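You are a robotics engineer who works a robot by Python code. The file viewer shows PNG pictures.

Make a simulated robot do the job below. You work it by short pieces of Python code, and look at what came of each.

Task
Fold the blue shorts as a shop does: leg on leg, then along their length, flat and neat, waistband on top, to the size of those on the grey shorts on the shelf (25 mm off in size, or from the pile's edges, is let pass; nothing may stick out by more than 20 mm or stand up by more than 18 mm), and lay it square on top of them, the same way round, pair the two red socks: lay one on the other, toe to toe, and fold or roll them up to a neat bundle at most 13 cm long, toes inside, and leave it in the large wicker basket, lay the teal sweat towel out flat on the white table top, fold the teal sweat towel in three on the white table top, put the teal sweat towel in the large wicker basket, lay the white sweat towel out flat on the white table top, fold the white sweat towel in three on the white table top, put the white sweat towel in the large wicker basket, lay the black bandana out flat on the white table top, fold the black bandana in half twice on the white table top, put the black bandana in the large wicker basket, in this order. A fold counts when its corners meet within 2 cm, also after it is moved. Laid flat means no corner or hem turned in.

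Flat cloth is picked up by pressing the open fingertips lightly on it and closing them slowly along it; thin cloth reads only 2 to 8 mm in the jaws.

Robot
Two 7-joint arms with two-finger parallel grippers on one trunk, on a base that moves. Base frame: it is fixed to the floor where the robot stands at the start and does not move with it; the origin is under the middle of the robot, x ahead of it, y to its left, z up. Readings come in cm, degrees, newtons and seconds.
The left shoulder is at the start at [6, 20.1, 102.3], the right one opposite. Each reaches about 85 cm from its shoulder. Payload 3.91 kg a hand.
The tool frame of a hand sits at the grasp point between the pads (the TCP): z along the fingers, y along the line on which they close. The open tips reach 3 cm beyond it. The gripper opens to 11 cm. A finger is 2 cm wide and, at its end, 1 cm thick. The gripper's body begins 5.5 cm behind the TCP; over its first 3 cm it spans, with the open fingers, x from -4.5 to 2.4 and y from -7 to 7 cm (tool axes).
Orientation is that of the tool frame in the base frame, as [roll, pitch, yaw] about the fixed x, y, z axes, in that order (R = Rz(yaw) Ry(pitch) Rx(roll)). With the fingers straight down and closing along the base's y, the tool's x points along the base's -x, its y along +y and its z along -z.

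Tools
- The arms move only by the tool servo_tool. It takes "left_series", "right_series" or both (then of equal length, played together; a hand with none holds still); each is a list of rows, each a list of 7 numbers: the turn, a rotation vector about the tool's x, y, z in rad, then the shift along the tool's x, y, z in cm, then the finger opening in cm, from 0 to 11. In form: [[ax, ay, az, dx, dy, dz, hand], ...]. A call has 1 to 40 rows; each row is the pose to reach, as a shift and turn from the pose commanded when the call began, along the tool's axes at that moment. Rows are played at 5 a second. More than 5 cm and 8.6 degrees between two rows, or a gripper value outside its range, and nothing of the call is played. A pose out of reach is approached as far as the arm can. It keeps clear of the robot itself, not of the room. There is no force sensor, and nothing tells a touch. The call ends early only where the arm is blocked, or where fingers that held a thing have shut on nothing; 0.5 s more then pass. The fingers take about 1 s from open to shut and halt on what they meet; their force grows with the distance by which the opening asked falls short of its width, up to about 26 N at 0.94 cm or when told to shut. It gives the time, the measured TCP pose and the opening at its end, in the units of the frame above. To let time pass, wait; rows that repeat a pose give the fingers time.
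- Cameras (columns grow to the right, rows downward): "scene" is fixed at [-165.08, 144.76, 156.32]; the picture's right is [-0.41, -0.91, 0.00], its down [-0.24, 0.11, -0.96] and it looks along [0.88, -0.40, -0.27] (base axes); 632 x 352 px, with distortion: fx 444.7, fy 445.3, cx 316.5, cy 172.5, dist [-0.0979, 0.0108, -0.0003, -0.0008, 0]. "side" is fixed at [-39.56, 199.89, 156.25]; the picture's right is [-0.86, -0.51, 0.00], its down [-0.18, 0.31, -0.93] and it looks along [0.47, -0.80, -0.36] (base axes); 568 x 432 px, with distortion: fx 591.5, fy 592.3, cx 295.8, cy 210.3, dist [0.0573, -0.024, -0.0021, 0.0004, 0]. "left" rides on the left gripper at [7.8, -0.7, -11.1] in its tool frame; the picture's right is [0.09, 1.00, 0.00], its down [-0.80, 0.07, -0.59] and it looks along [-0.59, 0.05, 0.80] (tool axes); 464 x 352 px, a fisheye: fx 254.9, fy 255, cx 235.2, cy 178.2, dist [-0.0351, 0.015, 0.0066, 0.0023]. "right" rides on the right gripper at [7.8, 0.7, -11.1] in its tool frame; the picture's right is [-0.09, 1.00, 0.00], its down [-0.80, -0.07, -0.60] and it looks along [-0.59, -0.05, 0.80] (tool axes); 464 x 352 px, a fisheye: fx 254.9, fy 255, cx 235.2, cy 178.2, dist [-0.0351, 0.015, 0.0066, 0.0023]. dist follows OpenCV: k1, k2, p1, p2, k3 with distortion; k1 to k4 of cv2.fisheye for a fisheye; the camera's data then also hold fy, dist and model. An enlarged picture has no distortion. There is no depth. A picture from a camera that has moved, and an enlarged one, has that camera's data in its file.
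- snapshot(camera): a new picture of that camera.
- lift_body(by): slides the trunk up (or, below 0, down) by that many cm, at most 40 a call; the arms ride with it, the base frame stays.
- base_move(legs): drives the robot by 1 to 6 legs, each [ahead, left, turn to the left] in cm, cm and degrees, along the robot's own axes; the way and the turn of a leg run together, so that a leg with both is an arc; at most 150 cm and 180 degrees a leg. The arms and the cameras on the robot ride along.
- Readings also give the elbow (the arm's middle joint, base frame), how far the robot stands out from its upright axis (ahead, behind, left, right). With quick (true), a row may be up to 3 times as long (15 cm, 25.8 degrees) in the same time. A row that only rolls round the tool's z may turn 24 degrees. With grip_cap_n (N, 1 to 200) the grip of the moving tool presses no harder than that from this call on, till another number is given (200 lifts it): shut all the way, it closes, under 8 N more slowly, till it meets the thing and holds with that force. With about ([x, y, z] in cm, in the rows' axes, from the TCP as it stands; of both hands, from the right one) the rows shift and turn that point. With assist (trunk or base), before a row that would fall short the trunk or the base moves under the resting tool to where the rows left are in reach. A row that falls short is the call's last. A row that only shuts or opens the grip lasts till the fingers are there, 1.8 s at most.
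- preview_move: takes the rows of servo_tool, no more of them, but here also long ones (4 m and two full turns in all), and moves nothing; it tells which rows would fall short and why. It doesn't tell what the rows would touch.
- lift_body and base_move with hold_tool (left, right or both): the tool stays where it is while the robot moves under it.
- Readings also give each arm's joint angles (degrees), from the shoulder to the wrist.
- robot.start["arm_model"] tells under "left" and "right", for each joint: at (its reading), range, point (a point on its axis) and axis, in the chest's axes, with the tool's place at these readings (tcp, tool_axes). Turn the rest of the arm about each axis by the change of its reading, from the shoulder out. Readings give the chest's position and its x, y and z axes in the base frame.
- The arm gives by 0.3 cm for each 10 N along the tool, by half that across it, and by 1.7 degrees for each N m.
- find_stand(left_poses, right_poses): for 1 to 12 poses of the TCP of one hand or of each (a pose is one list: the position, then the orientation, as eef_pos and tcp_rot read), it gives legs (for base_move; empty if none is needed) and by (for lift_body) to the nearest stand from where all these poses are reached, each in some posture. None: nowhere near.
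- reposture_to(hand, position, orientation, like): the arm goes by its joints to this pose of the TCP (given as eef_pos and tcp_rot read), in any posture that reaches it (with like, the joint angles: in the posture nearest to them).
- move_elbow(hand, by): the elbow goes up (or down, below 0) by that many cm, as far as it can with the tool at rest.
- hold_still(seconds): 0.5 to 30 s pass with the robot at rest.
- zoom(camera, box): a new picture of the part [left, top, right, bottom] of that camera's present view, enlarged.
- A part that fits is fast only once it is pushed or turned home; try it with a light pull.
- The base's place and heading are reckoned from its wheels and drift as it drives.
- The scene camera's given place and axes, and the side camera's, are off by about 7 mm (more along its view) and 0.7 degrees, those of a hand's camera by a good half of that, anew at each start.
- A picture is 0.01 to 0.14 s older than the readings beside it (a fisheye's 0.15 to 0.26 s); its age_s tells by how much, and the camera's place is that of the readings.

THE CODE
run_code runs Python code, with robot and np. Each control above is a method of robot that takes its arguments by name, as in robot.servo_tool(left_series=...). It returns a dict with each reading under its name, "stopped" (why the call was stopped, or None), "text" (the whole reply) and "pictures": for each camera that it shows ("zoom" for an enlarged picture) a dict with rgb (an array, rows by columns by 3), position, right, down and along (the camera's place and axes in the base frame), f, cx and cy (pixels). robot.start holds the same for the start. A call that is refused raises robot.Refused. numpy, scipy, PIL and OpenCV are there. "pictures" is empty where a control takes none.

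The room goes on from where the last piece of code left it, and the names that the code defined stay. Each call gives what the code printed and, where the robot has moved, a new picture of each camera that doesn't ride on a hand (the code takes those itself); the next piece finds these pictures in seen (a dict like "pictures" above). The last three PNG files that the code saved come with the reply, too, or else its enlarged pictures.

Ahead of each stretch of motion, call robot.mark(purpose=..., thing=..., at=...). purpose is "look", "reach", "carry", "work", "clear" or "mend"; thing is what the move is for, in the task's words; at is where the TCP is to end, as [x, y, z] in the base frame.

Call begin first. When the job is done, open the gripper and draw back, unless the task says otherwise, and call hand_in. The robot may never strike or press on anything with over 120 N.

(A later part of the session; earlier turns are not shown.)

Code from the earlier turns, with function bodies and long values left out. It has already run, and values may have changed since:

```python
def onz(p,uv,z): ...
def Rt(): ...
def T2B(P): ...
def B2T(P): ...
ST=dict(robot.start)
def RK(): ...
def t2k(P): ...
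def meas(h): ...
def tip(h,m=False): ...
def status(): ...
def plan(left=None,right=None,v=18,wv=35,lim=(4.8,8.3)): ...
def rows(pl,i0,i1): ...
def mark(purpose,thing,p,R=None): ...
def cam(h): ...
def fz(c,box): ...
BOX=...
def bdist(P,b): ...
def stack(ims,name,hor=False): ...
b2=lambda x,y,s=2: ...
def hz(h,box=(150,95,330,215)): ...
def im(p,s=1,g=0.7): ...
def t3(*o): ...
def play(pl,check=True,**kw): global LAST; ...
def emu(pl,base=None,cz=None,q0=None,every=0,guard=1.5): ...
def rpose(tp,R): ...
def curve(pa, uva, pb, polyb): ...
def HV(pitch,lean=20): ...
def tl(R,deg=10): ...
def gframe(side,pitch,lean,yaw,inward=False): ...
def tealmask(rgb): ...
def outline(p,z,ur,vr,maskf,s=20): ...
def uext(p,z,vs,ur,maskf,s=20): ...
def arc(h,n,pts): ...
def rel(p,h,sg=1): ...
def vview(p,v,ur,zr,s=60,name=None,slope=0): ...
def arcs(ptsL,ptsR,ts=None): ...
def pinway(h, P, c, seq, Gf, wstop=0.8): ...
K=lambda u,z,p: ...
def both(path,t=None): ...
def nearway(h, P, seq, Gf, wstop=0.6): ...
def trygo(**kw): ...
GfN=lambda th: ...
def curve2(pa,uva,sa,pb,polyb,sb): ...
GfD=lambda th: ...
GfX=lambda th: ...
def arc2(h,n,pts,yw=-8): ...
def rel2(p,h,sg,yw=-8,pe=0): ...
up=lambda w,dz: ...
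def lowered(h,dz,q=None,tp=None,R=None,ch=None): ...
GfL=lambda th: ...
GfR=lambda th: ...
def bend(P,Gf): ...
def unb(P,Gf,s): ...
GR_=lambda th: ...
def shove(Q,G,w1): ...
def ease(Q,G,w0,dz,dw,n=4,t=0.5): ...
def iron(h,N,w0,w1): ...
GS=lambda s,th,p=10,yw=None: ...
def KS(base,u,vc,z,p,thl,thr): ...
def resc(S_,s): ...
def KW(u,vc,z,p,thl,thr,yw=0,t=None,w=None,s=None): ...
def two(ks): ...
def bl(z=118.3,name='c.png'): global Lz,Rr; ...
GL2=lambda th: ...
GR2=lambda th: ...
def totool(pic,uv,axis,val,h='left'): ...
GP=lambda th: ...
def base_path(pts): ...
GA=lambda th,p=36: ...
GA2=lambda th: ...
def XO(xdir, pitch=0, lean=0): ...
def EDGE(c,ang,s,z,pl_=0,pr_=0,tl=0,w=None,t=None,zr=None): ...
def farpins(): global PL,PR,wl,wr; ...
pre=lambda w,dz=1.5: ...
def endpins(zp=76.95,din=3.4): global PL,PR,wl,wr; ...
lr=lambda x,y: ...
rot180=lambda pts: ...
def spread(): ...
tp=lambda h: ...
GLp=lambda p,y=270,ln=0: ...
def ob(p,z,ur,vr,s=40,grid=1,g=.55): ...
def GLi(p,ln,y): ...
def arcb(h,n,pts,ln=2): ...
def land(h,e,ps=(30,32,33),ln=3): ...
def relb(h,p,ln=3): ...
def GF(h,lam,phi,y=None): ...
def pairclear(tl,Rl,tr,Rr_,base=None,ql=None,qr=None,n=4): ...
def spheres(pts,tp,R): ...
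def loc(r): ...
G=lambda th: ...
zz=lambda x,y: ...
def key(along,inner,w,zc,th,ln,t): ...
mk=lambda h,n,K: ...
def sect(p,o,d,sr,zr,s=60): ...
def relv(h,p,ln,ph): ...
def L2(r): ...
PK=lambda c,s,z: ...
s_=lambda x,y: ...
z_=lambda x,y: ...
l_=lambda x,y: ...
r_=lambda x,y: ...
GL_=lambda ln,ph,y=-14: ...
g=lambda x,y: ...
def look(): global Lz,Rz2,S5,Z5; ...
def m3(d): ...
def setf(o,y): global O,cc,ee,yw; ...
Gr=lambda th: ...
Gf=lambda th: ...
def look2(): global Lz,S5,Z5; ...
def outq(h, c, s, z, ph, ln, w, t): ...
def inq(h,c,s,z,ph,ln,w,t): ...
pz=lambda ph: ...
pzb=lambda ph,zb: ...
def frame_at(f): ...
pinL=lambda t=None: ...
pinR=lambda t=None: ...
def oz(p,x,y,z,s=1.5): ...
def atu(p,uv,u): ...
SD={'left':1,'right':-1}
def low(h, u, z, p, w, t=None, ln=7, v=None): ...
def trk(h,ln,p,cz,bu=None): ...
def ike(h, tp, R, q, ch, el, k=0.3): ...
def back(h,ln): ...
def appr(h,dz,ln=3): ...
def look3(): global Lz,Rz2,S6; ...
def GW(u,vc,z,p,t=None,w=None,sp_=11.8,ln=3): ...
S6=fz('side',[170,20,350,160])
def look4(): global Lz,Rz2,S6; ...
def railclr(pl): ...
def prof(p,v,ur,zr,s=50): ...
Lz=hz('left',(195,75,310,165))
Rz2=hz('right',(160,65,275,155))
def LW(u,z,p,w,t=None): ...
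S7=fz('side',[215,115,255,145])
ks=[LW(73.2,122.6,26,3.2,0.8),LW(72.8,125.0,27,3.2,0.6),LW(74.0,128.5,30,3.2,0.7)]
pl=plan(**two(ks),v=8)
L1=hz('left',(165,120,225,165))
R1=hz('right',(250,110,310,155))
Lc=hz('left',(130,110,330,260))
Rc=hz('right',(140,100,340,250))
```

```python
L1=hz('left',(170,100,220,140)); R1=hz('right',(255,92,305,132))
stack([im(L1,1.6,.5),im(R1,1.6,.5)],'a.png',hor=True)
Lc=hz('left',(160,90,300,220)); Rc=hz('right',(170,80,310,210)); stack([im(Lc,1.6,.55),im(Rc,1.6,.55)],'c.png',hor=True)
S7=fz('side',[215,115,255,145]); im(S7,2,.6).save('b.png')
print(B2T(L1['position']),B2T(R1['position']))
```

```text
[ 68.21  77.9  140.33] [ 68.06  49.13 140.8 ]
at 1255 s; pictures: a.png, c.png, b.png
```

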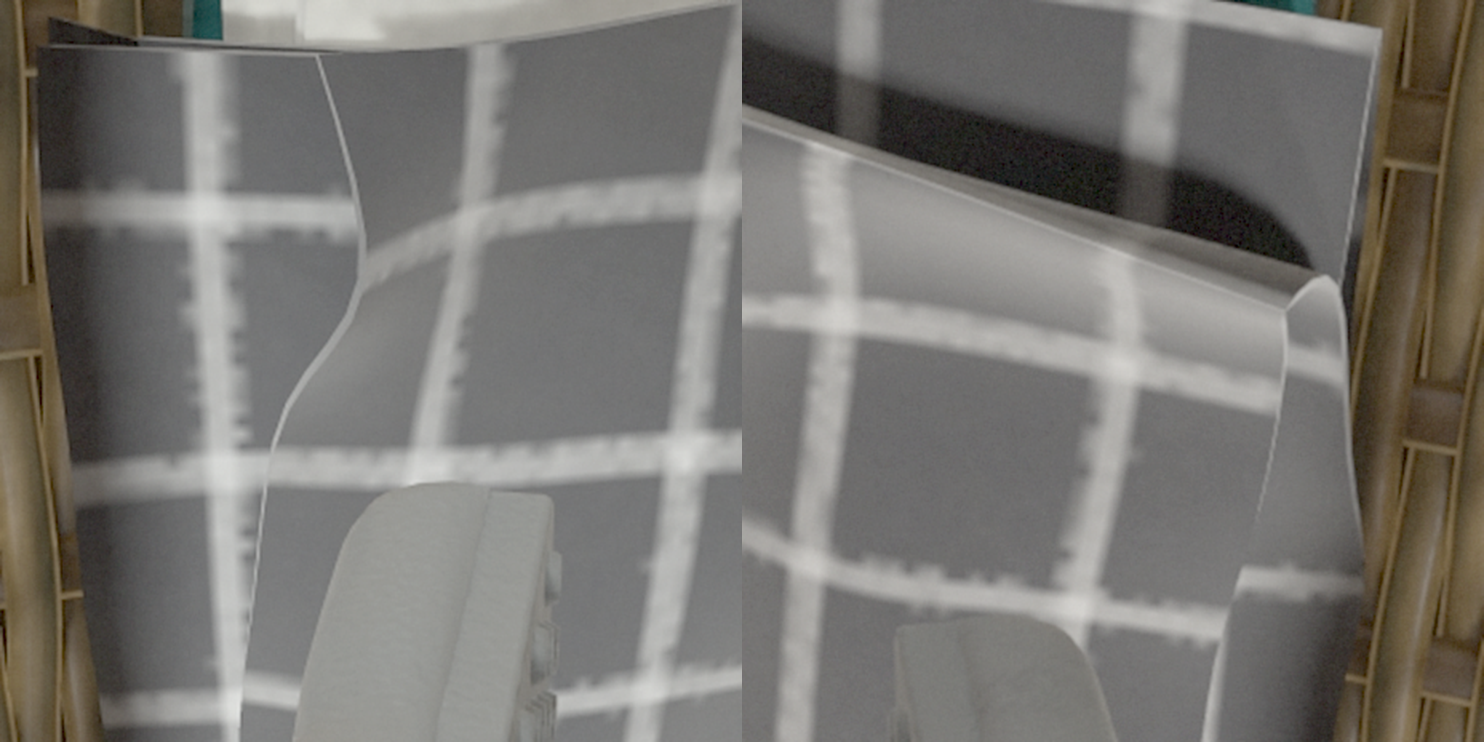

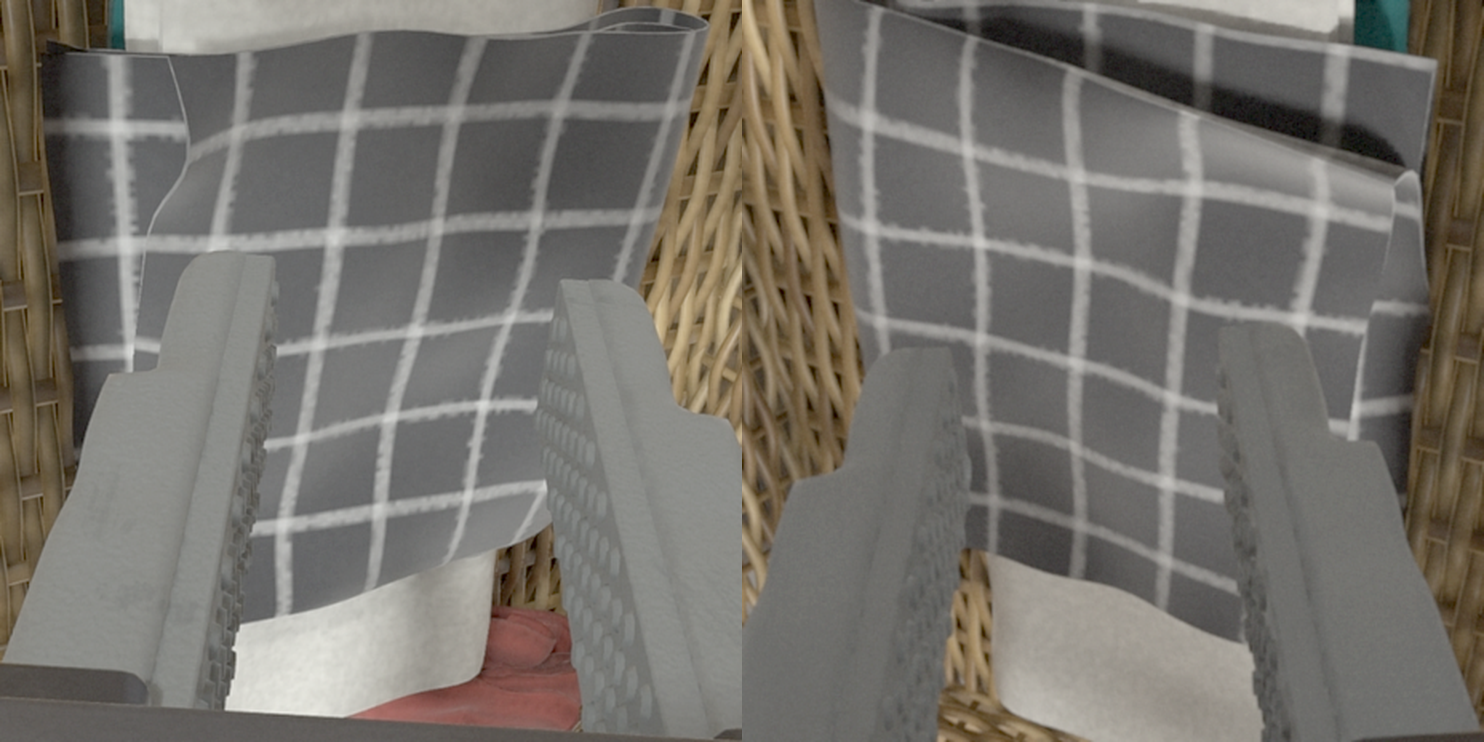

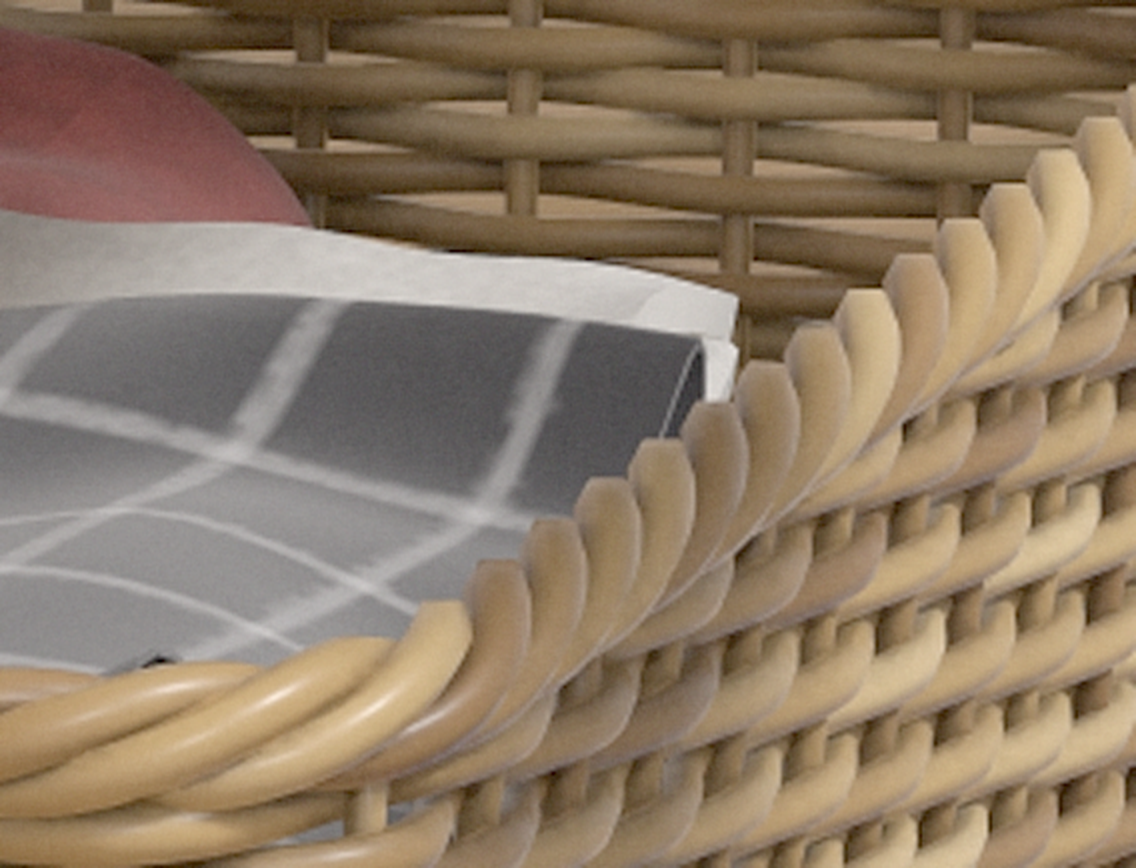

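```python
print('D',t3((L1,b2(320,55,1.6)),(S7,b2(160,655,2))))
for n,(x,y) in dict(D=(320,55),C=(40,45),A=(50,18),k=(137,38)).items():
    print(n,[ (z,np.round(onz(L1,b2(x,y,1.6),z),2)) for z in (119,120,121,122)])
print('crease up',t3((R1,b2(1328-742,277,1.6)),(S7,b2(703,340,2))))
for n,(x,y) in dict(lowc=(1382-742,30),upc=(1328-742,277)).items():
    print(n,[ (z,np.round(onz(R1,b2(x,y,1.6),z),2)) for z in (119,120,121,122)])
# plaid crossings in both hand cams
Lg={(1,2):(222,242),(2,2):(337,236),(3,2):(438,226),(4,2):(536,220),(2,3):(320,342),(3,3):(415,330),(4,3):(517,317),(1,4):(298,440),(2,4):(391,416),(3,4):(483,405),(1,5):(283,524),(2,5):(378,511),(3,5):(468,496)}
print(Lc['rgb'].shape)
```

```text
D (array([ 74.95,  70.26, 121.75]), [0.3, 0.3])
D [(119, array([[ 48.04,  91.1 , 119.  ]])), (120, array([[ 47.54,  91.35, 120.  ]])), (121, array([[ 47.04,  91.61, 121.  ]])), (122, array([[ 46.55,  91.86, 122.  ]]))]
C [(119, array([[ 45.77,  90.63, 119.  ]])), (120, array([[ 45.38,  90.9 , 120.  ]])), (121, array([[ 44.99,  91.18, 121.  ]])), (122, array([[ 44.6 ,  91.46, 122.  ]]))]
A [(119, array([[ 45.8 ,  90.85, 119.  ]])), (120, array([[ 45.41,  91.11, 120.  ]])), (121, array([[ 45.01,  91.38, 121.  ]])), (122, array([[ 44.62,  91.65, 122.  ]]))]
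k [(119, array([[ 46.51,  90.86, 119.  ]])), (120, array([[ 46.08,  91.13, 120.  ]])), (121, array([[ 45.66,  91.4 , 121.  ]])), (122, array([[ 45.23,  91.66, 122.  ]]))]
crease up (array([ 73.65,  57.56, 121.52]), [0.07, 0.07])
lowc [(119, array([[ 50.35,  78.64, 119.  ]])), (120, array([[ 50.2 ,  78.21, 120.  ]])), (121, array([[ 50.05,  77.79, 121.  ]])), (122, array([[ 49.91,  77.37, 122.  ]]))]
upc [(119, array([[ 49.9 ,  80.62, 119.  ]])), (120, array([[ 49.78,  80.11, 120.  ]])), (121, array([[ 49.65,  79.6 , 121.  ]])), (122, array([[ 49.52,  79.08, 122.  ]]))]
(464, 464, 3)
at 1255 s; pictures: none, as the robot has not moved
```

```python
for n,(x,y) in dict(D=(320,55),C=(40,45),A=(50,18),k=(137,38),e1=(362,280),e2=(275,440),e3=(243,700)).items():
    print(n,[np.round(B2T(onz(L1,b2(x,y,1.6),z)[0]),2).tolist() for z in (119,120,121,122)])
for n,(x,y) in dict(lowc=(1382-742,30),upc=(1328-742,277),upD=(1287-742,310)).items():
    print(n,[np.round(B2T(onz(R1,b2(x,y,1.6),z)[0]),2).tolist() for z in (119,120,121,122)])
P={(2,5):((283,524),(1190,187)),(3,5):((378,511),(1076,175)),(4,5):((468,496),(968,152)),(2,4):((298,440),(1182,300)),(3,4):((391,416),(1080,262)),(4,4):((483,405),(977,242)),
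(2,3):((320,342),(1174,398)),(3,3):((415,330),(1076,358)),(4,3):((517,317),(979,337)),(2,2):((337,236),(1168,482)),(3,2):((438,226),(1075,447)),(4,2):((536,220),(985,423)),(2,1):((351,122),(1165,560)),(3,1):((452,112),(1079,520)),(4,1):((562,106),(992,500))}
for k,(a,b) in P.items(): print(k,t3((Lc,b2(*a,1.6)),(Rc,b2(b[0]-742,b[1],1.6))))
```

```text
D [[76.3, 69.18, 119.0], [75.92, 69.59, 120.0], [75.54, 70.0, 121.0], [75.16, 70.4, 122.0]]
C [[74.01, 69.51, 119.0], [73.74, 69.9, 120.0], [73.46, 70.29, 121.0], [73.19, 70.69, 122.0]]
A [[74.11, 69.71, 119.0], [73.83, 70.09, 120.0], [73.55, 70.47, 121.0], [73.28, 70.86, 122.0]]
k [[74.78, 69.48, 119.0], [74.47, 69.87, 120.0], [74.16, 70.27, 121.0], [73.86, 70.66, 122.0]]
e1 [[76.61, 67.16, 119.0], [76.22, 67.67, 120.0], [75.83, 68.17, 121.0], [75.43, 68.67, 122.0]]
e2 [[75.76, 65.78, 119.0], [75.4, 66.35, 120.0], [75.05, 66.91, 121.0], [74.7, 67.48, 122.0]]
e3 [[75.32, 63.14, 119.0], [74.99, 63.83, 120.0], [74.66, 64.52, 121.0], [74.32, 65.21, 122.0]]
lowc [[74.2, 56.67, 119.0], [73.92, 56.33, 120.0], [73.64, 55.98, 121.0], [73.36, 55.64, 122.0]]
upc [[74.47, 58.69, 119.0], [74.17, 58.25, 120.0], [73.88, 57.82, 121.0], [73.58, 57.38, 122.0]]
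upD [[74.79, 59.02, 119.0], [74.48, 58.57, 120.0], [74.17, 58.11, 121.0], [73.86, 57.66, 122.0]]
(2, 5) (array([ 78.09,  58.73, 120.79]), [0.07, 0.07])
(3, 5) (array([ 80.37,  58.64, 121.18]), [0.04, 0.04])
(4, 5) (array([ 82.79,  58.42, 121.33]), [0.01, 0.01])
(2, 4) (array([ 78.35,  61.13, 120.84]), [0.05, 0.05])
(3, 4) (array([ 80.87,  60.86, 120.54]), [0.04, 0.04])
(4, 4) (array([ 83.28,  60.66, 120.8 ]), [0.05, 0.05])
(2, 3) (array([ 78.73,  63.56, 120.8 ]), [0.0, 0.0])
(3, 3) (array([ 81.19,  63.18, 120.65]), [0.03, 0.03])
(4, 3) (array([ 83.7 ,  63.07, 120.85]), [0.03, 0.03])
(2, 2) (array([ 79.02,  65.93, 120.73]), [0.0, 0.0])
(3, 2) (array([ 81.47,  65.66, 120.65]), [0.03, 0.03])
(4, 2) (array([ 83.86,  65.47, 120.84]), [0.03, 0.03])
(2, 1) (array([ 79.18,  68.28, 120.76]), [0.02, 0.02])
(3, 1) (array([ 81.66,  68.02, 120.48]), [0.07, 0.07])
(4, 1) (array([ 84.11,  67.94, 120.75]), [0.04, 0.04])
at 1255 s; pictures: none, as the robot has not moved
```

```python
def moved(p,h,tipT,RT):
    # camera data of picture p (taken now) as it stood with the hand at tipT,RT
    p0,R0=meas(h); R1_=RK().T@RT; p1=t2k(np.array(tipT))-3*R1_[:,2]
    D=R1_@R0.T; q=dict(p)
    q['position']=p1+D@(np.array(p['position'])-p0)
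    for k in('right','down','along'): q[k]=D@np.array(p[k])
    return q
Z=hz('left',(170,130,290,220)); Rm=RK()@meas('left')[1]; dR=Rm@gframe(1,30,3,0).T
Zo=moved(Z,'left',[76.02,69.5,122.47],dR@gframe(1,26,3,0))
for n,a,b in [('D',(320,55),(293,72)),('C',(40,45),(108,52)),('A',(50,18),(115,28)),('k',(137,38),(175,50)),('l1',(485,45),(403,63)),('l1r1',(470,222),(384,168)),('Cl1',(203,53),(214,60))]:
    print(n,t3((L1,b2(*a,1.6)),(Zo,b2(*b,1.5))))
```

```text
D (array([ 76.1 ,  69.35, 119.43]), [0.04, 0.04])
C (array([ 74.3 ,  69.  , 117.72]), [0.06, 0.06])
A (array([ 74.61,  68.93, 116.98]), [0.05, 0.05])
k (array([ 75.02,  69.13, 118.14]), [0.03, 0.03])
l1 (array([ 77.46,  69.37, 119.66]), [0.01, 0.01])
l1r1 (array([ 77.29,  67.92, 119.76]), [0.01, 0.01])
Cl1 (array([ 75.5 ,  69.01, 118.3 ]), [0.04, 0.04])
at 1255 s; pictures: 2086_zoom.png
```

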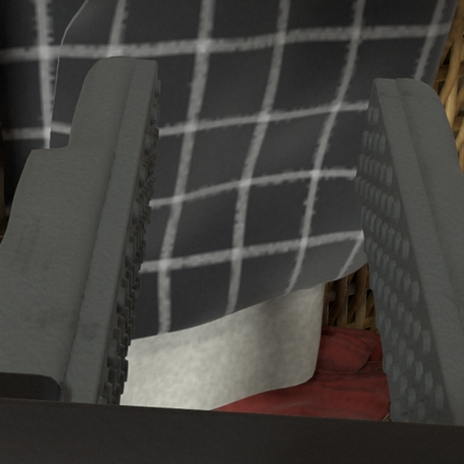

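```python
L2=hz('left',(245,85,305,135)); im(L2,2.4,.45).save('a.png')
R2=hz('right',(160,65,240,125)); im(R2,2.4,.45).save('b.png')
L3=hz('left',(170,100,200,125)); im(L3,2.4,.4).save('c.png')
```

```text
at 1255 s; pictures: a.png, b.png, c.png
```

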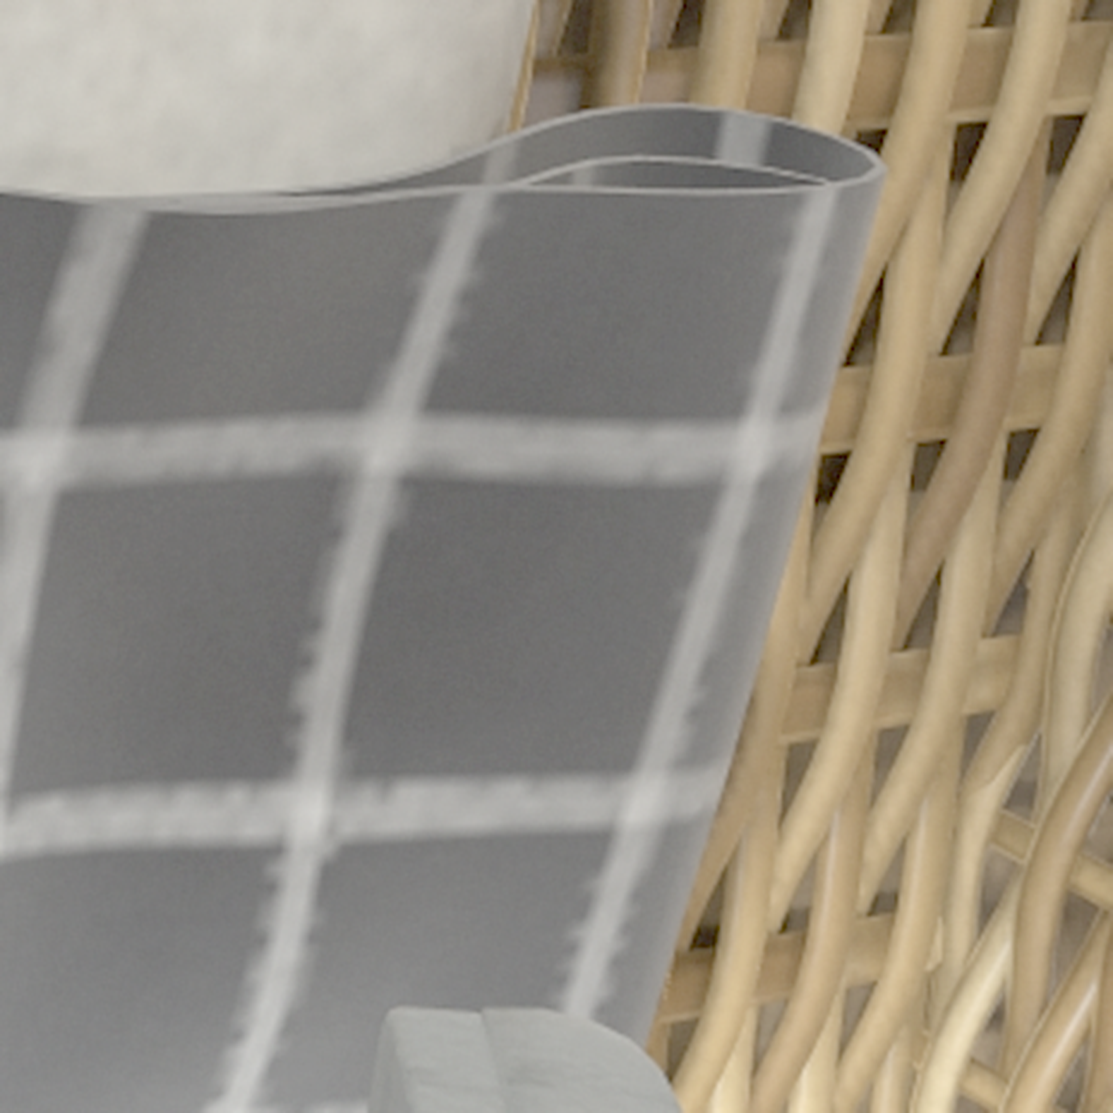

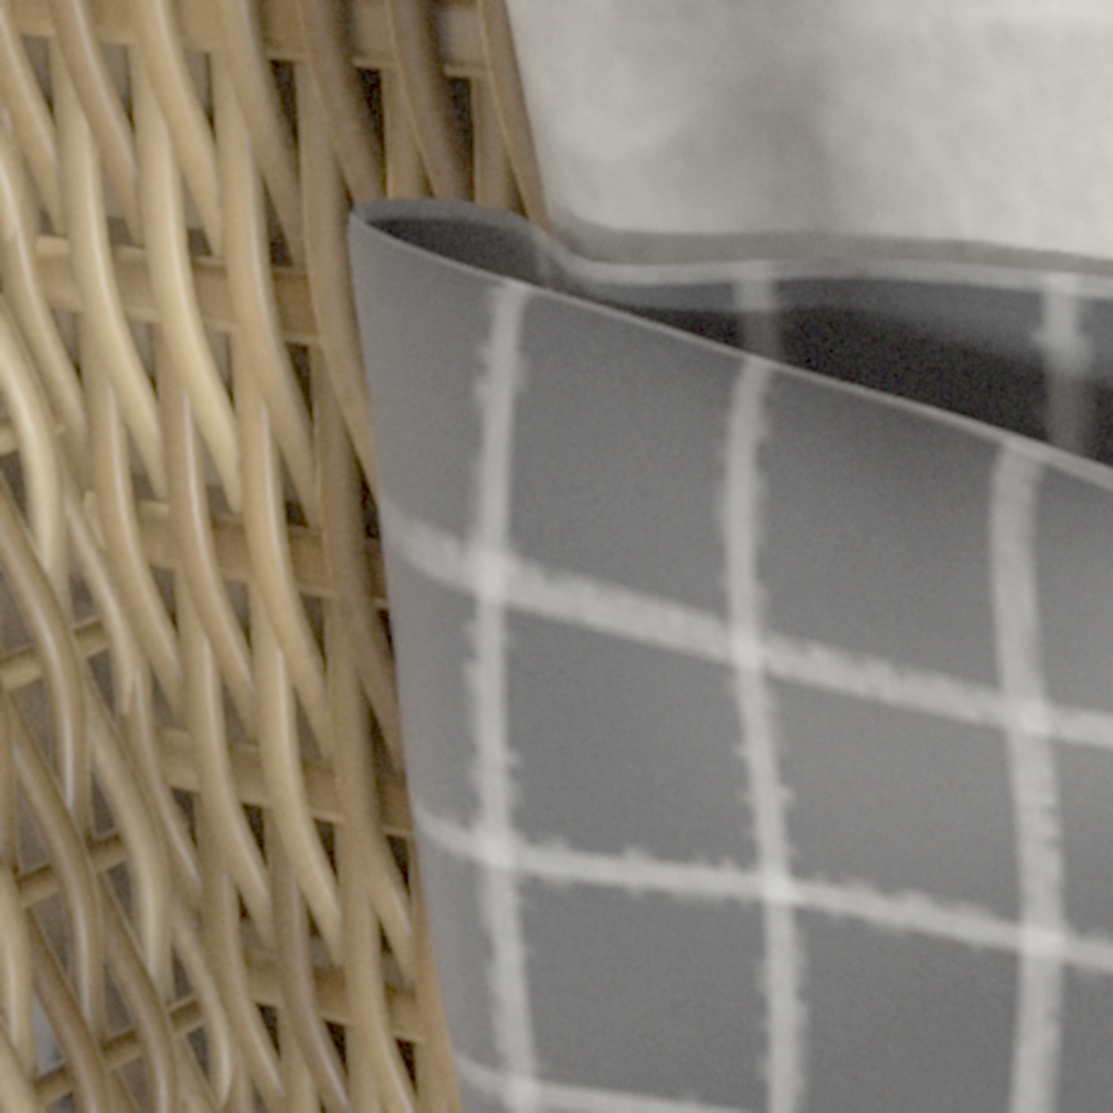

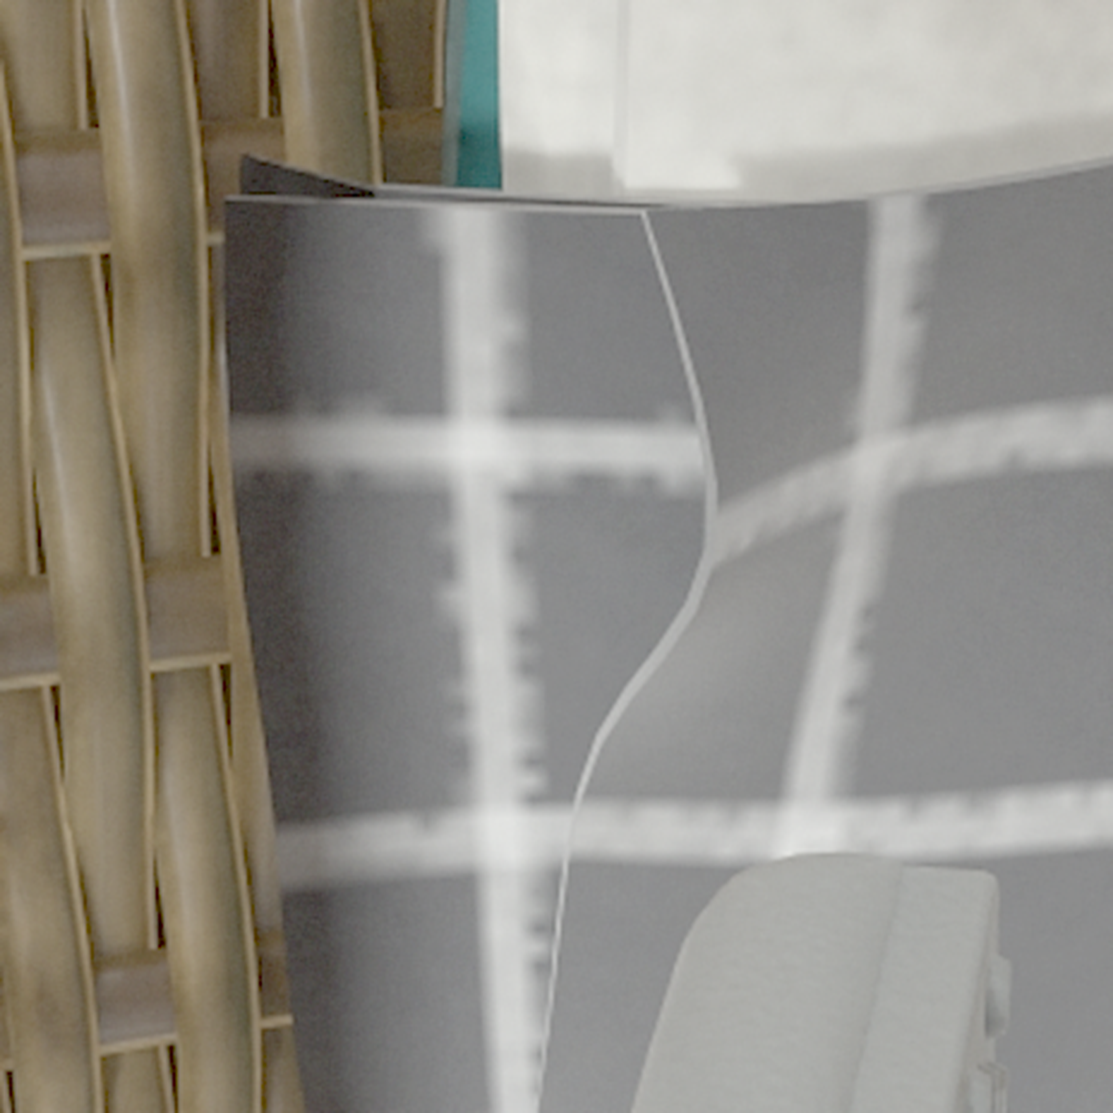

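```python
Z=hz('right',(190,120,310,210)); Rm=RK()@meas('right')[1]; dR=Rm@gframe(-1,30,3,0).T
def moved(p,h,tipT,RT):
    p0,R0=meas(h); R0=RK()@R0; t0=tip(h,True); D=RT@R0.T; q=dict(p); M=Rt()
    q['position']=T2B(np.array(tipT)+D@(B2T(p['position'])-t0))
    for k in('right','down','along'): q[k]=M@D@M.T@np.array(p[k])
    return q
Zr=moved(Z,'right',[76.08,57.76,122.48],dR@gframe(-1,26,3,0))
for n,a,b in [('lowc',(1382-742,30),(1222-696,197)),('lowl1',(1160-742,8),(1085-696,165)),('(2,5)',(822-742,313),(893-696,222)),('(1,5)',(1125-742,368),(1052-696,300)),('(1,4)',(1080-742,605),(1052-696,400)),('(2,4)',(808-742,565),(886-696,367))]:
    print(n,t3((R1,b2(*a,1.6)),(Zr,b2(*b,1.5))))
Z=hz('left',(170,130,290,220)); Rm=RK()@meas('left')[1]; dR=Rm@gframe(1,30,3,0).T
Zo=moved(Z,'left',[76.02,69.5,122.47],dR@gframe(1,26,3,0))
for n,a,b in [('D',(320,55),(293,72)),('C',(40,45),(108,52)),('A',(50,18),(115,28)),('k',(137,38),(175,50)),('l1',(485,45),(403,63)),('l1r1',(470,222),(384,168)),('l2r1',(715,195),(545,135)),('l2r2',(680,455),(497,293)),('Cl1',(203,53),(214,60))]:
    print(n,t3((L1,b2(*a,1.6)),(Zo,b2(*b,1.5))))
print('(1,5)',t3((R1,b2(1125-742,368,1.6)),(S7,b2(483,513,2))),'(2,5)',t3((R1,b2(822-742,313,1.6)),(S7,b2(243,450,2))))
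stack([im(R1,1,.5)],'a.png')
```

```text
lowc (array([ 72.01,  54.14, 126.33]), [0.12, 0.12])
lowl1 (array([ 73.27,  54.28, 125.91]), [0.21, 0.21])
(2,5) (array([ 78.52,  59.18, 120.  ]), [0.12, 0.12])
(1,5) (array([ 74.76,  57.86, 122.85]), [0.0, 0.0])
(1,4) (array([ 75.81,  61.08, 120.79]), [0.04, 0.04])
(2,4) (array([ 78.51,  61.29, 120.63]), [0.05, 0.05])
D (array([ 75.87,  69.61, 120.06]), [0.02, 0.02])
C (array([ 74.15,  69.25, 118.35]), [0.04, 0.04])
A (array([ 74.46,  69.18, 117.62]), [0.03, 0.03])
k (array([ 74.84,  69.39, 118.78]), [0.01, 0.01])
l1 (array([ 77.18,  69.64, 120.3 ]), [0.0, 0.0])
l1r1 (array([ 77.04,  68.22, 120.36]), [0.0, 0.0])
l2r1 (array([ 79.51,  68.06, 120.12]), [0.08, 0.08])
l2r2 (array([ 79.19,  65.59, 120.21]), [0.0, 0.0])
Cl1 (array([ 75.3 ,  69.27, 118.94]), [0.03, 0.03])
(1,5) (array([ 75.47,  59.04, 120.27]), [0.24, 0.24]) (2,5) (array([ 77.9 ,  58.68, 120.72]), [0.33, 0.33])
at 1255 s; pictures: a.png
```

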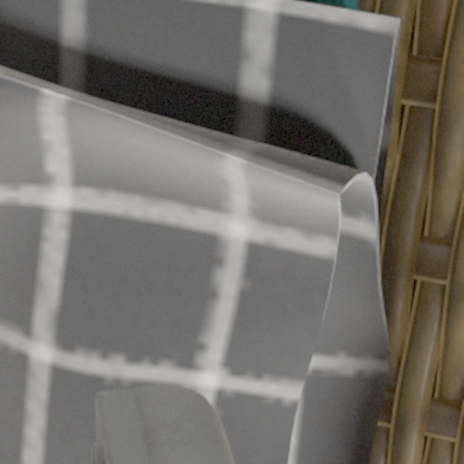

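```python
def FT(h,u,v,z,p=25,w=6.5,t=None):
    # pose by the lowest edge of the near finger
    return low(h,u+.87*np.cos(np.radians(p)),z+.87*np.sin(np.radians(p)),p,w,t,3,v)
# test the deepest poses first
pl=plan(left=[FT('left',77.6,68.9,122),FT('left',77.6,68.9,120.2),FT('left',76.0,68.9,120.1)],right=[FT('right',75.8,58.1,122.6),FT('right',75.8,57.2,120.2),FT('right',75.8,57.2,120.1)],v=8)
print(railclr(pl)); emu(pl,guard=None)
print(robot.preview_move(**rows(pl,0,len(pl['left'][0])))['text'][:400])
```

```text
1.77
left rows 10 q [-16.  64.  45.  15. -66.  88. -71.] elbow [ 43.  80. 131.] wrist [ 70.  70. 143.] err 10.48 {'upper': 4.1, 'bfront': 1.6, 'bleft': 7.6}
right rows 10 q [-16.  62.  38.  19. -60.  87. -70.] elbow [ 43.  45. 132.] wrist [ 70.  56. 143.] err 3.99 {'upper': 3.9, 'bfront': 1.5}
arm-arm -6.7
left hand would fall short: row 4, 5, 6, 7, 8 (row 4: joint 4 at its end (1 is at the shoulder); short by 1.6 cm and 1.0 degrees; another posture of the arm reaches the last pose; with assist the robot looks for a place from which the rows are in reach)
right hand would fall short: row 5, 6 (row 5: joint 4 at its end (1 is at the shoulder); short by 1.2 cm and 1.0 degrees; another posture of the a
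at 1255 s; pictures: scene, side
```

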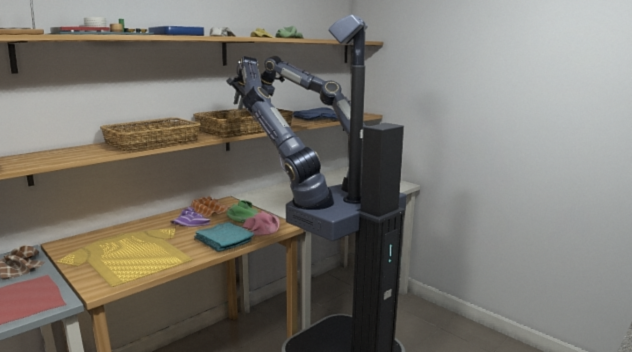

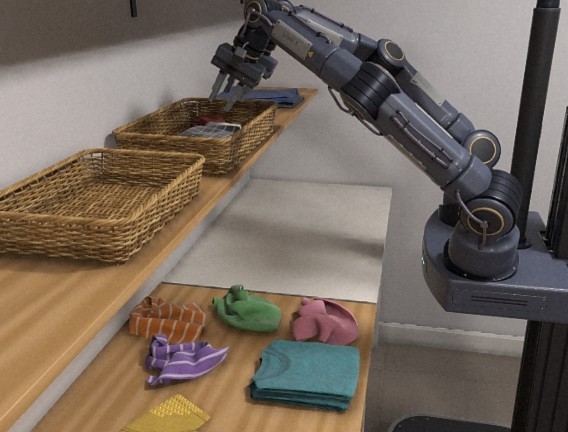

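```python
def rc1(k):
    R=k['R']; tp=k['p']; w=k['w']; out=99
    for back,half in ((8.5,6),(10.3,6),(14,5.2),(7.3,w/2+2.3),(2.7,w/2+1.7)):
        for sg in(-1,1):
            X=tp-back*R[:,2]+sg*half*R[:,1]; out=min(out,bdist(X[None],BOX['bfront'])[0])
    return round(float(out),2)
def wd(h,k):
    sh=np.array([7.51+6,62.63+20.1*SD[h],ST['chest position'][2]]); return round(float(np.linalg.norm(k['p']-23.5*k['R'][:,2]-sh)),1)
for p in (18,22,26,30,34):
    for w in (0.3,2,3.2,4.5,6,8):
        a=FT('left',77.6,68.9,120.2,p,w); b=FT('left',76.2,68.9,120.1,p,w); c=FT('right',75.8,57.2,120.1,p,w)
        print(p,w,'L reach',wd('left',a),'rail',rc1(b),'| R reach',wd('right',c),'rail',rc1(c))
print({k:v for k,v in ST.items() if 'out' in k or 'stand' in k})
print(wd('left',LW(74.0,128.5,30,3.2)[0]),wd('left',LW(74.5,121.8,26,3.2)[0]))
```

```text
18 0.3 L reach 65.7 rail 0.93 | R reach 64.2 rail 0.93
18 2 L reach 66.5 rail 1.25 | R reach 65.1 rail 1.2
18 3.2 L reach 67.1 rail 1.66 | R reach 65.6 rail 1.48
18 4.5 L reach 67.7 rail 2.21 | R reach 66.3 rail 1.95
18 6 L reach 68.5 rail 2.89 | R reach 67.0 rail 2.59
18 8 L reach 69.4 rail 3.41 | R reach 68.0 rail 3.02
22 0.3 L reach 64.1 rail 0.4 | R reach 62.7 rail 0.4
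22 2 L reach 64.9 rail 0.72 | R reach 63.5 rail 0.72
22 3.2 L reach 65.5 rail 1.05 | R reach 64.1 rail 0.95
22 4.5 L reach 66.2 rail 1.59 | R reach 64.7 rail 1.36
22 6 L reach 66.9 rail 2.28 | R reach 65.4 rail 1.99
22 8 L reach 67.9 rail 2.91 | R reach 66.4 rail 2.52
26 0.3 L reach 62.5 rail 0.0 | R reach 61.1 rail 0.0
26 2 L reach 63.3 rail 0.22 | R reach 61.9 rail 0.22
26 3.2 L reach 63.9 rail 0.48 | R reach 62.5 rail 0.48
26 4.5 L reach 64.6 rail 0.97 | R reach 63.1 rail 0.79
26 6 L reach 65.3 rail 1.67 | R reach 63.9 rail 1.4
26 8 L reach 66.3 rail 2.44 | R reach 64.8 rail 2.05
30 0.3 L reach 60.9 rail 0.0 | R reach 59.5 rail 0.0
30 2 L reach 61.7 rail 0.0 | R reach 60.3 rail 0.0
30 3.2 L reach 62.3 rail 0.0 | R reach 60.9 rail 0.0
30 4.5 L reach 63.0 rail 0.35 | R reach 61.5 rail 0.31
30 6 L reach 63.7 rail 1.06 | R reach 62.3 rail 0.8
30 8 L reach 64.7 rail 2.02 | R reach 63.2 rail 1.62
34 0.3 L reach 59.3 rail 0.0 | R reach 57.9 rail 0.0
34 2 L reach 60.1 rail 0.0 | R reach 58.7 rail 0.0
34 3.2 L reach 60.7 rail 0.0 | R reach 59.3 rail 0.0
34 4.5 L reach 61.3 rail 0.0 | R reach 59.9 rail 0.0
34 6 L reach 62.1 rail 0.46 | R reach 60.6 rail 0.25
34 8 L reach 63.0 rail 1.46 | R reach 61.6 rail 1.15
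{'stands out': [70.0, 29.0, 30.0, 29.0], "left joints allow a turn about the tool's z of": [110.0, -240.0], "right joints allow a turn about the tool's z of": [240.0, -110.0]}
62.5 61.0
at 1255 s; pictures: none, as the robot has not moved
```

```python
FL=lambda u,v,z,t=None:FT('left',u,v,z,35,8.5,t)
FR=lambda u,v,z,t=None:FT('right',u,v,z,33,8.5,t)
print(wd('left',FL(77.6,68.9,122)),rc1(FL(76.0,68.9,120.1)),wd('right',FR(75.8,58,122.6)),rc1(FR(75.6,57.2,120)))
pl=plan(left=[FT('left',75.0,69.2,125.3,34,7.5,0.9),FL(77.6,68.9,121.6,0.9)],right=[FT('right',74.5,58.0,125.6,33,7.5,0.9),FR(75.8,58.3,122.5,0.9)],v=8)
print(railclr(pl)); emu(pl,guard=1.0)
mark("mend","black bandana",FL(77.6,68.9,121.6)['p'],FL(77.6,68.9,121.6)['R'])
play(pl); status()
def look5():
    global S6,Lz,Rz2
    S6=fz('side',[195,100,265,153]); im(S6,2,.6).save('a.png')
    Lz=hz('left',(110,90,230,210)); Rz2=hz('right',(240,80,360,200)); stack([im(Lz,1.7,.5),im(Rz2,1.7,.5)],'b.png',hor=True)
look5()
```

```text
63.7 1.35 63.6 1.13
2.52
left rows 11 q [-14.  60.  44.  25. -68.  78. -66.] elbow [ 42.  83. 133.] wrist [ 68.  70. 144.] err 0.02 {'upper': 4.0, 'bfront': 2.8}
right rows 11 q [-15.  57.  38.  27. -61.  79. -65.] elbow [ 41.  44. 134.] wrist [ 67.  57. 145.] err 0.01 {'upper': 4.0, 'bfront': 3.5}
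arm-arm 1.9
t 1257.3 base [ 7.51 62.63] 0.4 chest z 114.27
  left tip [ 81.85  68.94 124.51] dev [ 0.06  0.04 -0.03] 0.15 w 8.38 elbow [ 41.72  82.71 132.9 ] q [-14.0, 59.4, 42.6, 25.0, -66.7, 77.7, -66.4]
  right tip [ 80.16  58.36 125.24] dev [ 0.06  0.06 -0.05] 0.07 w 8.44 elbow [ 40.86  43.77 134.3 ] q [-15.4, 56.6, 36.8, 27.4, -60.5, 79.1, -64.9]
at 1257 s; pictures: scene, side, a.png, b.png
```

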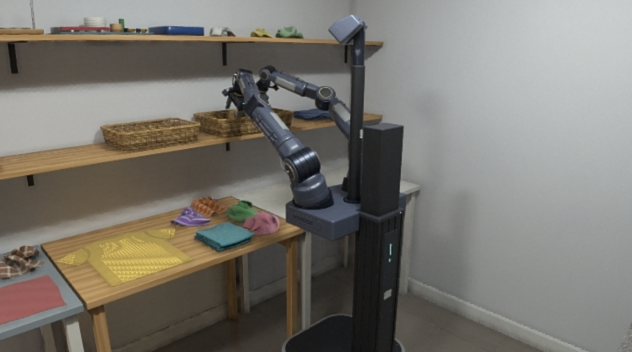

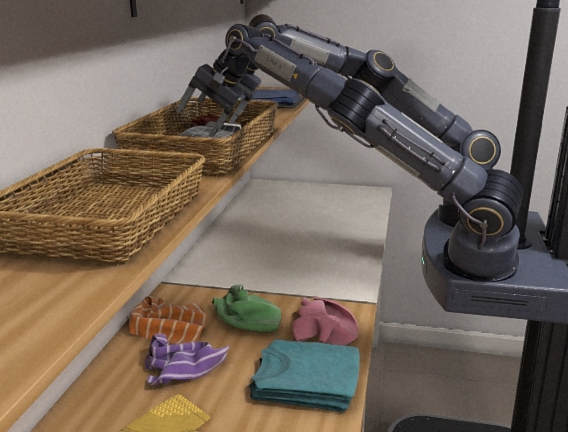

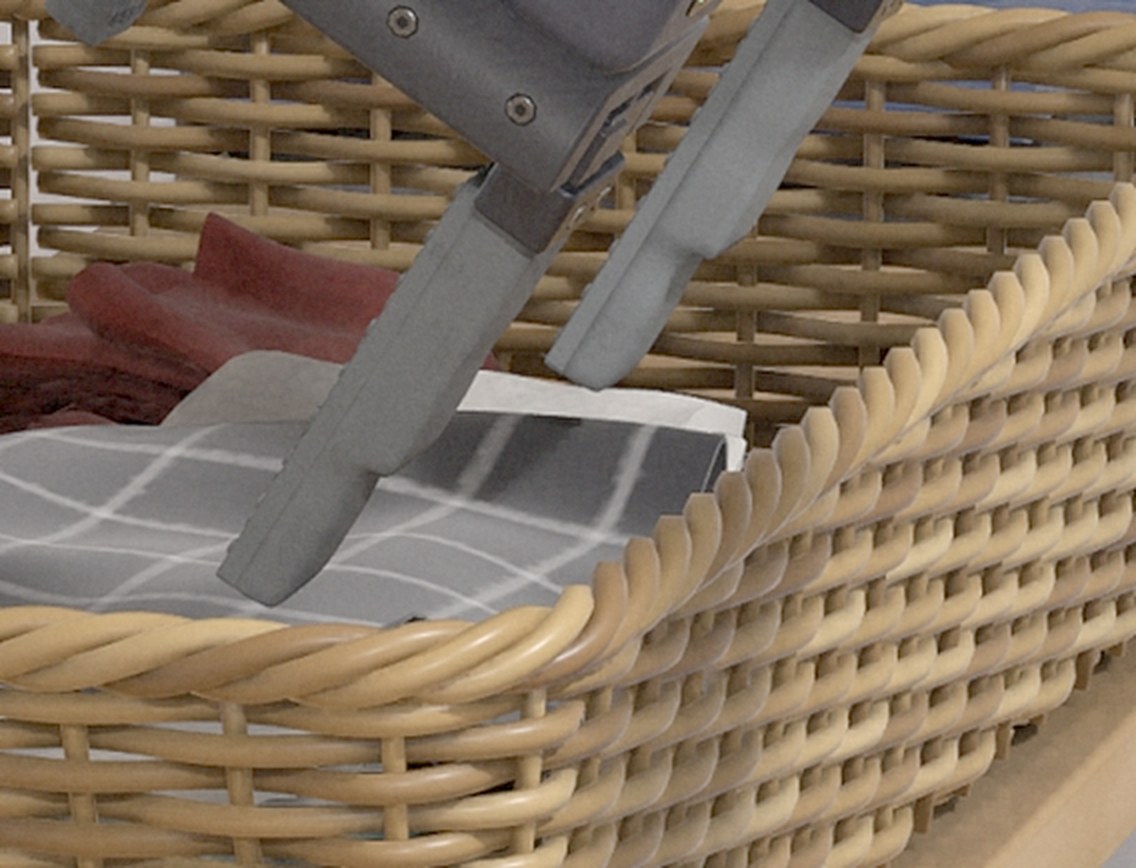

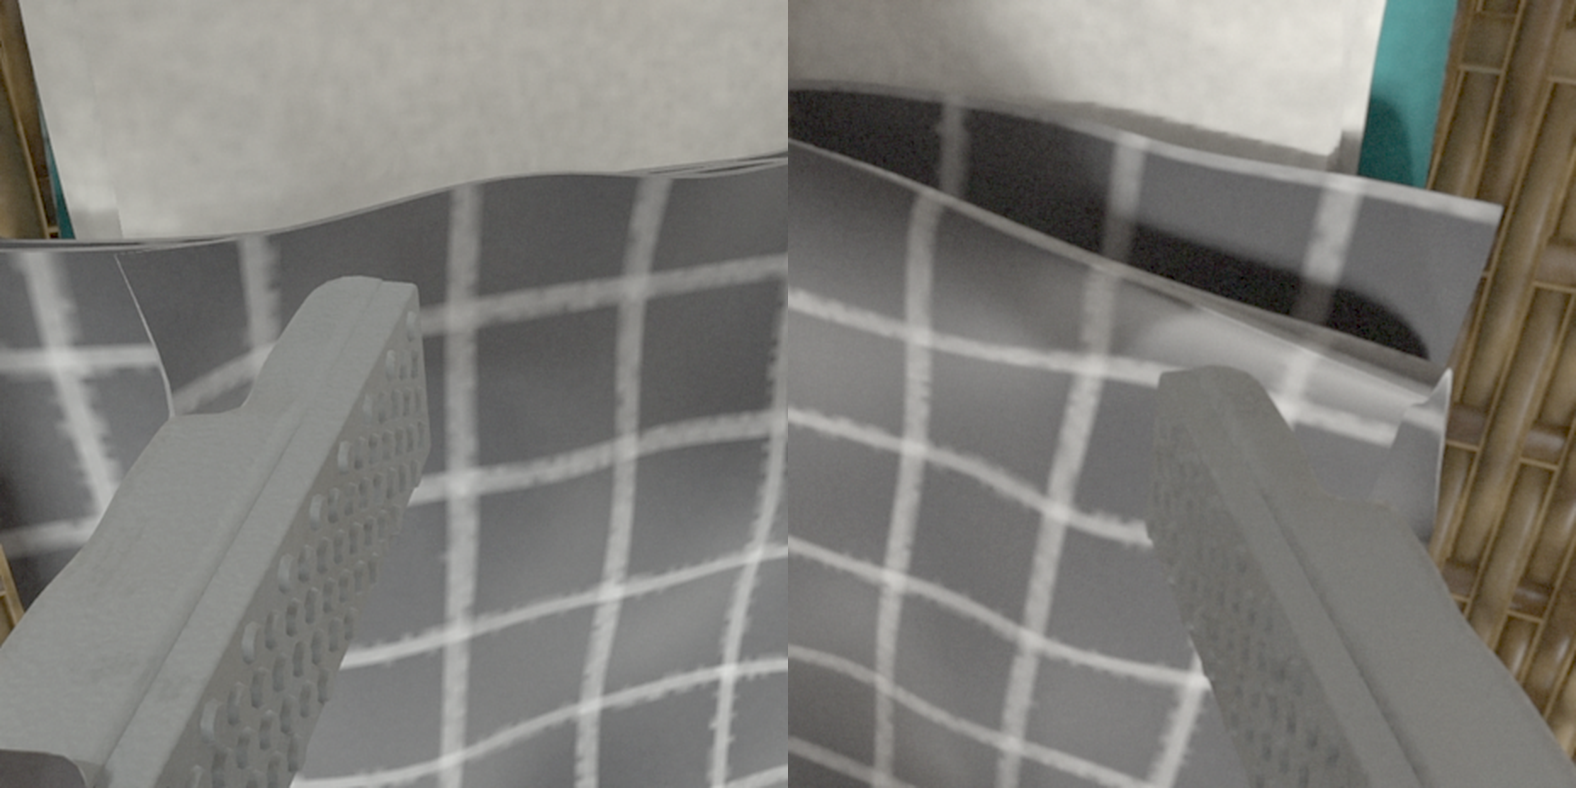

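```python
L4=hz('left',(85,115,145,165)); im(L4,2.4,.45).save('a.png')
for n,a,b in [('D',(320,55),(118,254)),('l1',(485,45),(256,236)),('Cl1',(203,53),(38,252)),('e1',(362,280),(172,412)),('l2r1',(715,195),(461,318)),('l2r2',(680,455),(461,484))]:
    print(n,t3((L1,b2(*a,1.6)),(Lz,b2(*b,1.7))))
for n,a,b in [('lowc',(1382-742,30),(1502-788,207)),('upc',(1328-742,277),(1449-788,370)),('lowl1',(1160-742,8),(1342-788,185)),('(2,5)',(822-742,313),(1094-788,366)),('(1,5)',(1125-742,368),(1288-788,412)),('(2,4)',(808-742,565),(1057-788,511))]:
    print(n,t3((R1,b2(*a,1.6)),(Rz2,b2(*b,1.7))))
```

```text
D (array([ 76.01,  69.52, 119.63]), [0.08, 0.08])
l1 (array([ 77.45,  69.43, 119.61]), [0.07, 0.07])
Cl1 (array([ 75.37,  69.27, 118.73]), [0.08, 0.08])
e1 (array([ 76.09,  67.86, 120.2 ]), [0.08, 0.08])
l2r1 (array([ 79.87,  67.65, 119.28]), [0.05, 0.05])
l2r2 (array([ 79.72,  65.  , 119.16]), [0.06, 0.06])
lowc (array([ 73.95,  56.37, 119.92]), [0.01, 0.01])
upc (array([ 73.99,  57.98, 120.63]), [0.0, 0.0])
lowl1 (array([ 75.54,  56.21, 120.29]), [0.01, 0.01])
(2,5) (array([ 77.8 ,  58.35, 121.56]), [0.05, 0.05])
(1,5) (array([ 75.69,  59.08, 120.35]), [0.0, 0.0])
(2,4) (array([ 78.58,  61.31, 120.53]), [0.03, 0.03])
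at 1257 s; pictures: a.png
```

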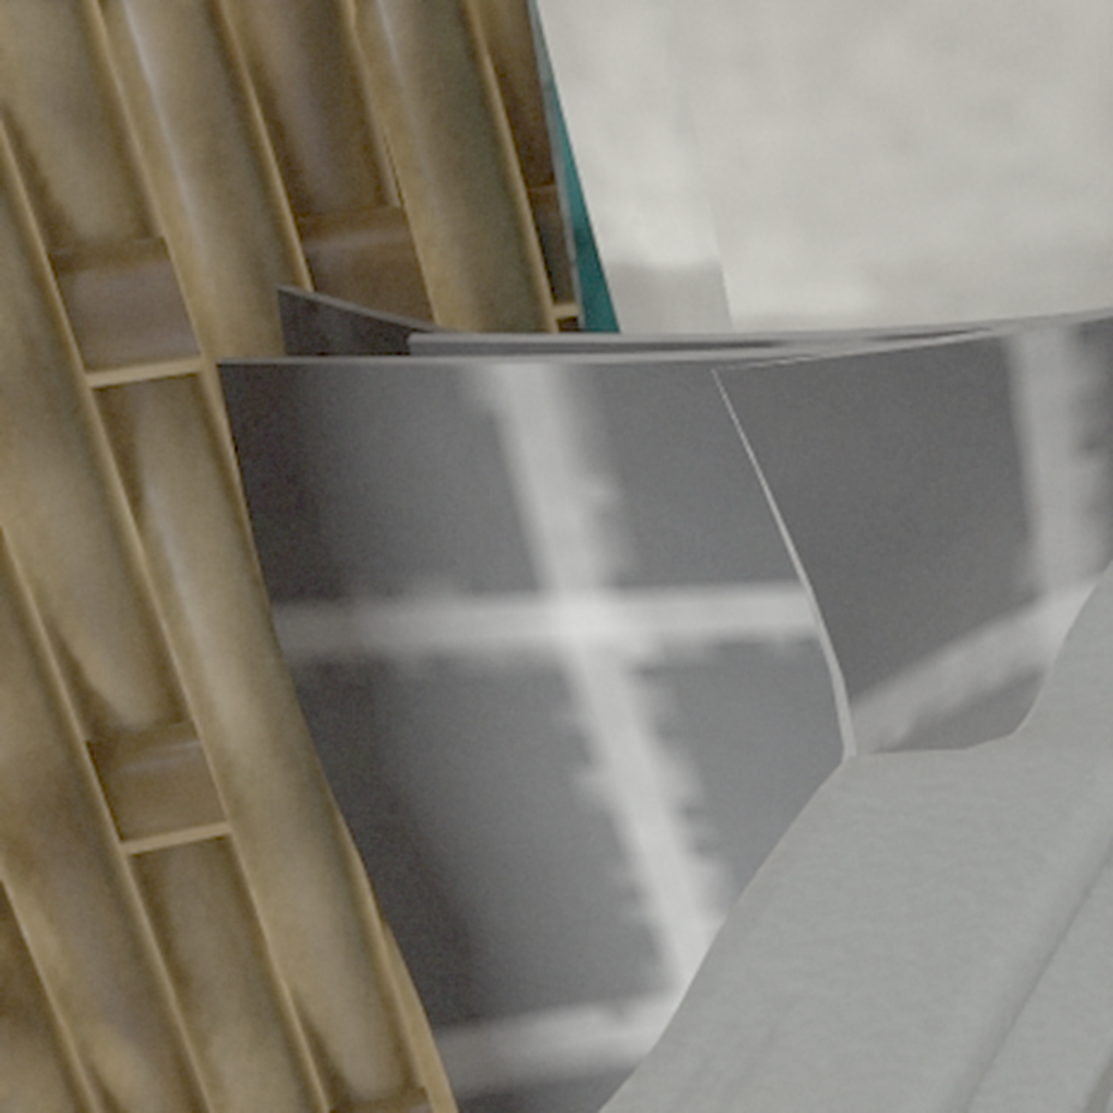

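```python
pl=plan(left=[FL(77.7,68.9,120.3,1.0),FL(77.0,68.9,120.25,1.0)],right=[FR(75.8,57.9,121.3,1.0),FR(75.8,57.3,120.35,1.0)],v=4)
print(railclr(pl)); emu(pl,guard=0.8)
mark("work","black bandana",FL(76.4,68.9,120.25)['p'],FL(76.4,68.9,120.25)['R'])
play(pl); status()
def look5():
    global S6,Lz,Rz2
    S6=fz('side',[195,100,265,153]); im(S6,2,.6).save('a.png')
    Lz=hz('left',(90,90,230,230)); Rz2=hz('right',(240,80,380,220)); stack([im(Lz,1.7,.5),im(Rz2,1.7,.5)],'b.png',hor=True)
look5()
```

```text
1.33
left rows 12 q [-11.  57.  43.  33. -66.  75. -62.] elbow [ 42.  85. 133.] wrist [ 68.  70. 142.] err 0.04 {'bfront': 1.4, 'bleft': 7.7}
right rows 12 q [-12.  55.  37.  35. -60.  75. -62.] elbow [ 41.  42. 134.] wrist [ 67.  56. 143.] err 0.0 {'bfront': 1.4}
arm-arm 1.9
t 1260.3 base [ 7.51 62.63] 0.4 chest z 114.27
  left tip [ 81.22  68.91 123.19] dev [0.03 0.01 0.  ] 0.15 w 8.38 elbow [ 41.28  84.51 133.4 ] q [-11.2, 57.1, 42.4, 33.0, -66.2, 74.8, -62.3]
  right tip [ 80.12  57.34 123.04] dev [ 0.03  0.04 -0.1 ] 0.17 w 8.44 elbow [ 40.66  41.47 134.6 ] q [-11.4, 54.5, 36.7, 35.7, -59.9, 74.8, -62.0]
at 1260 s; pictures: scene, side, a.png, b.png
```

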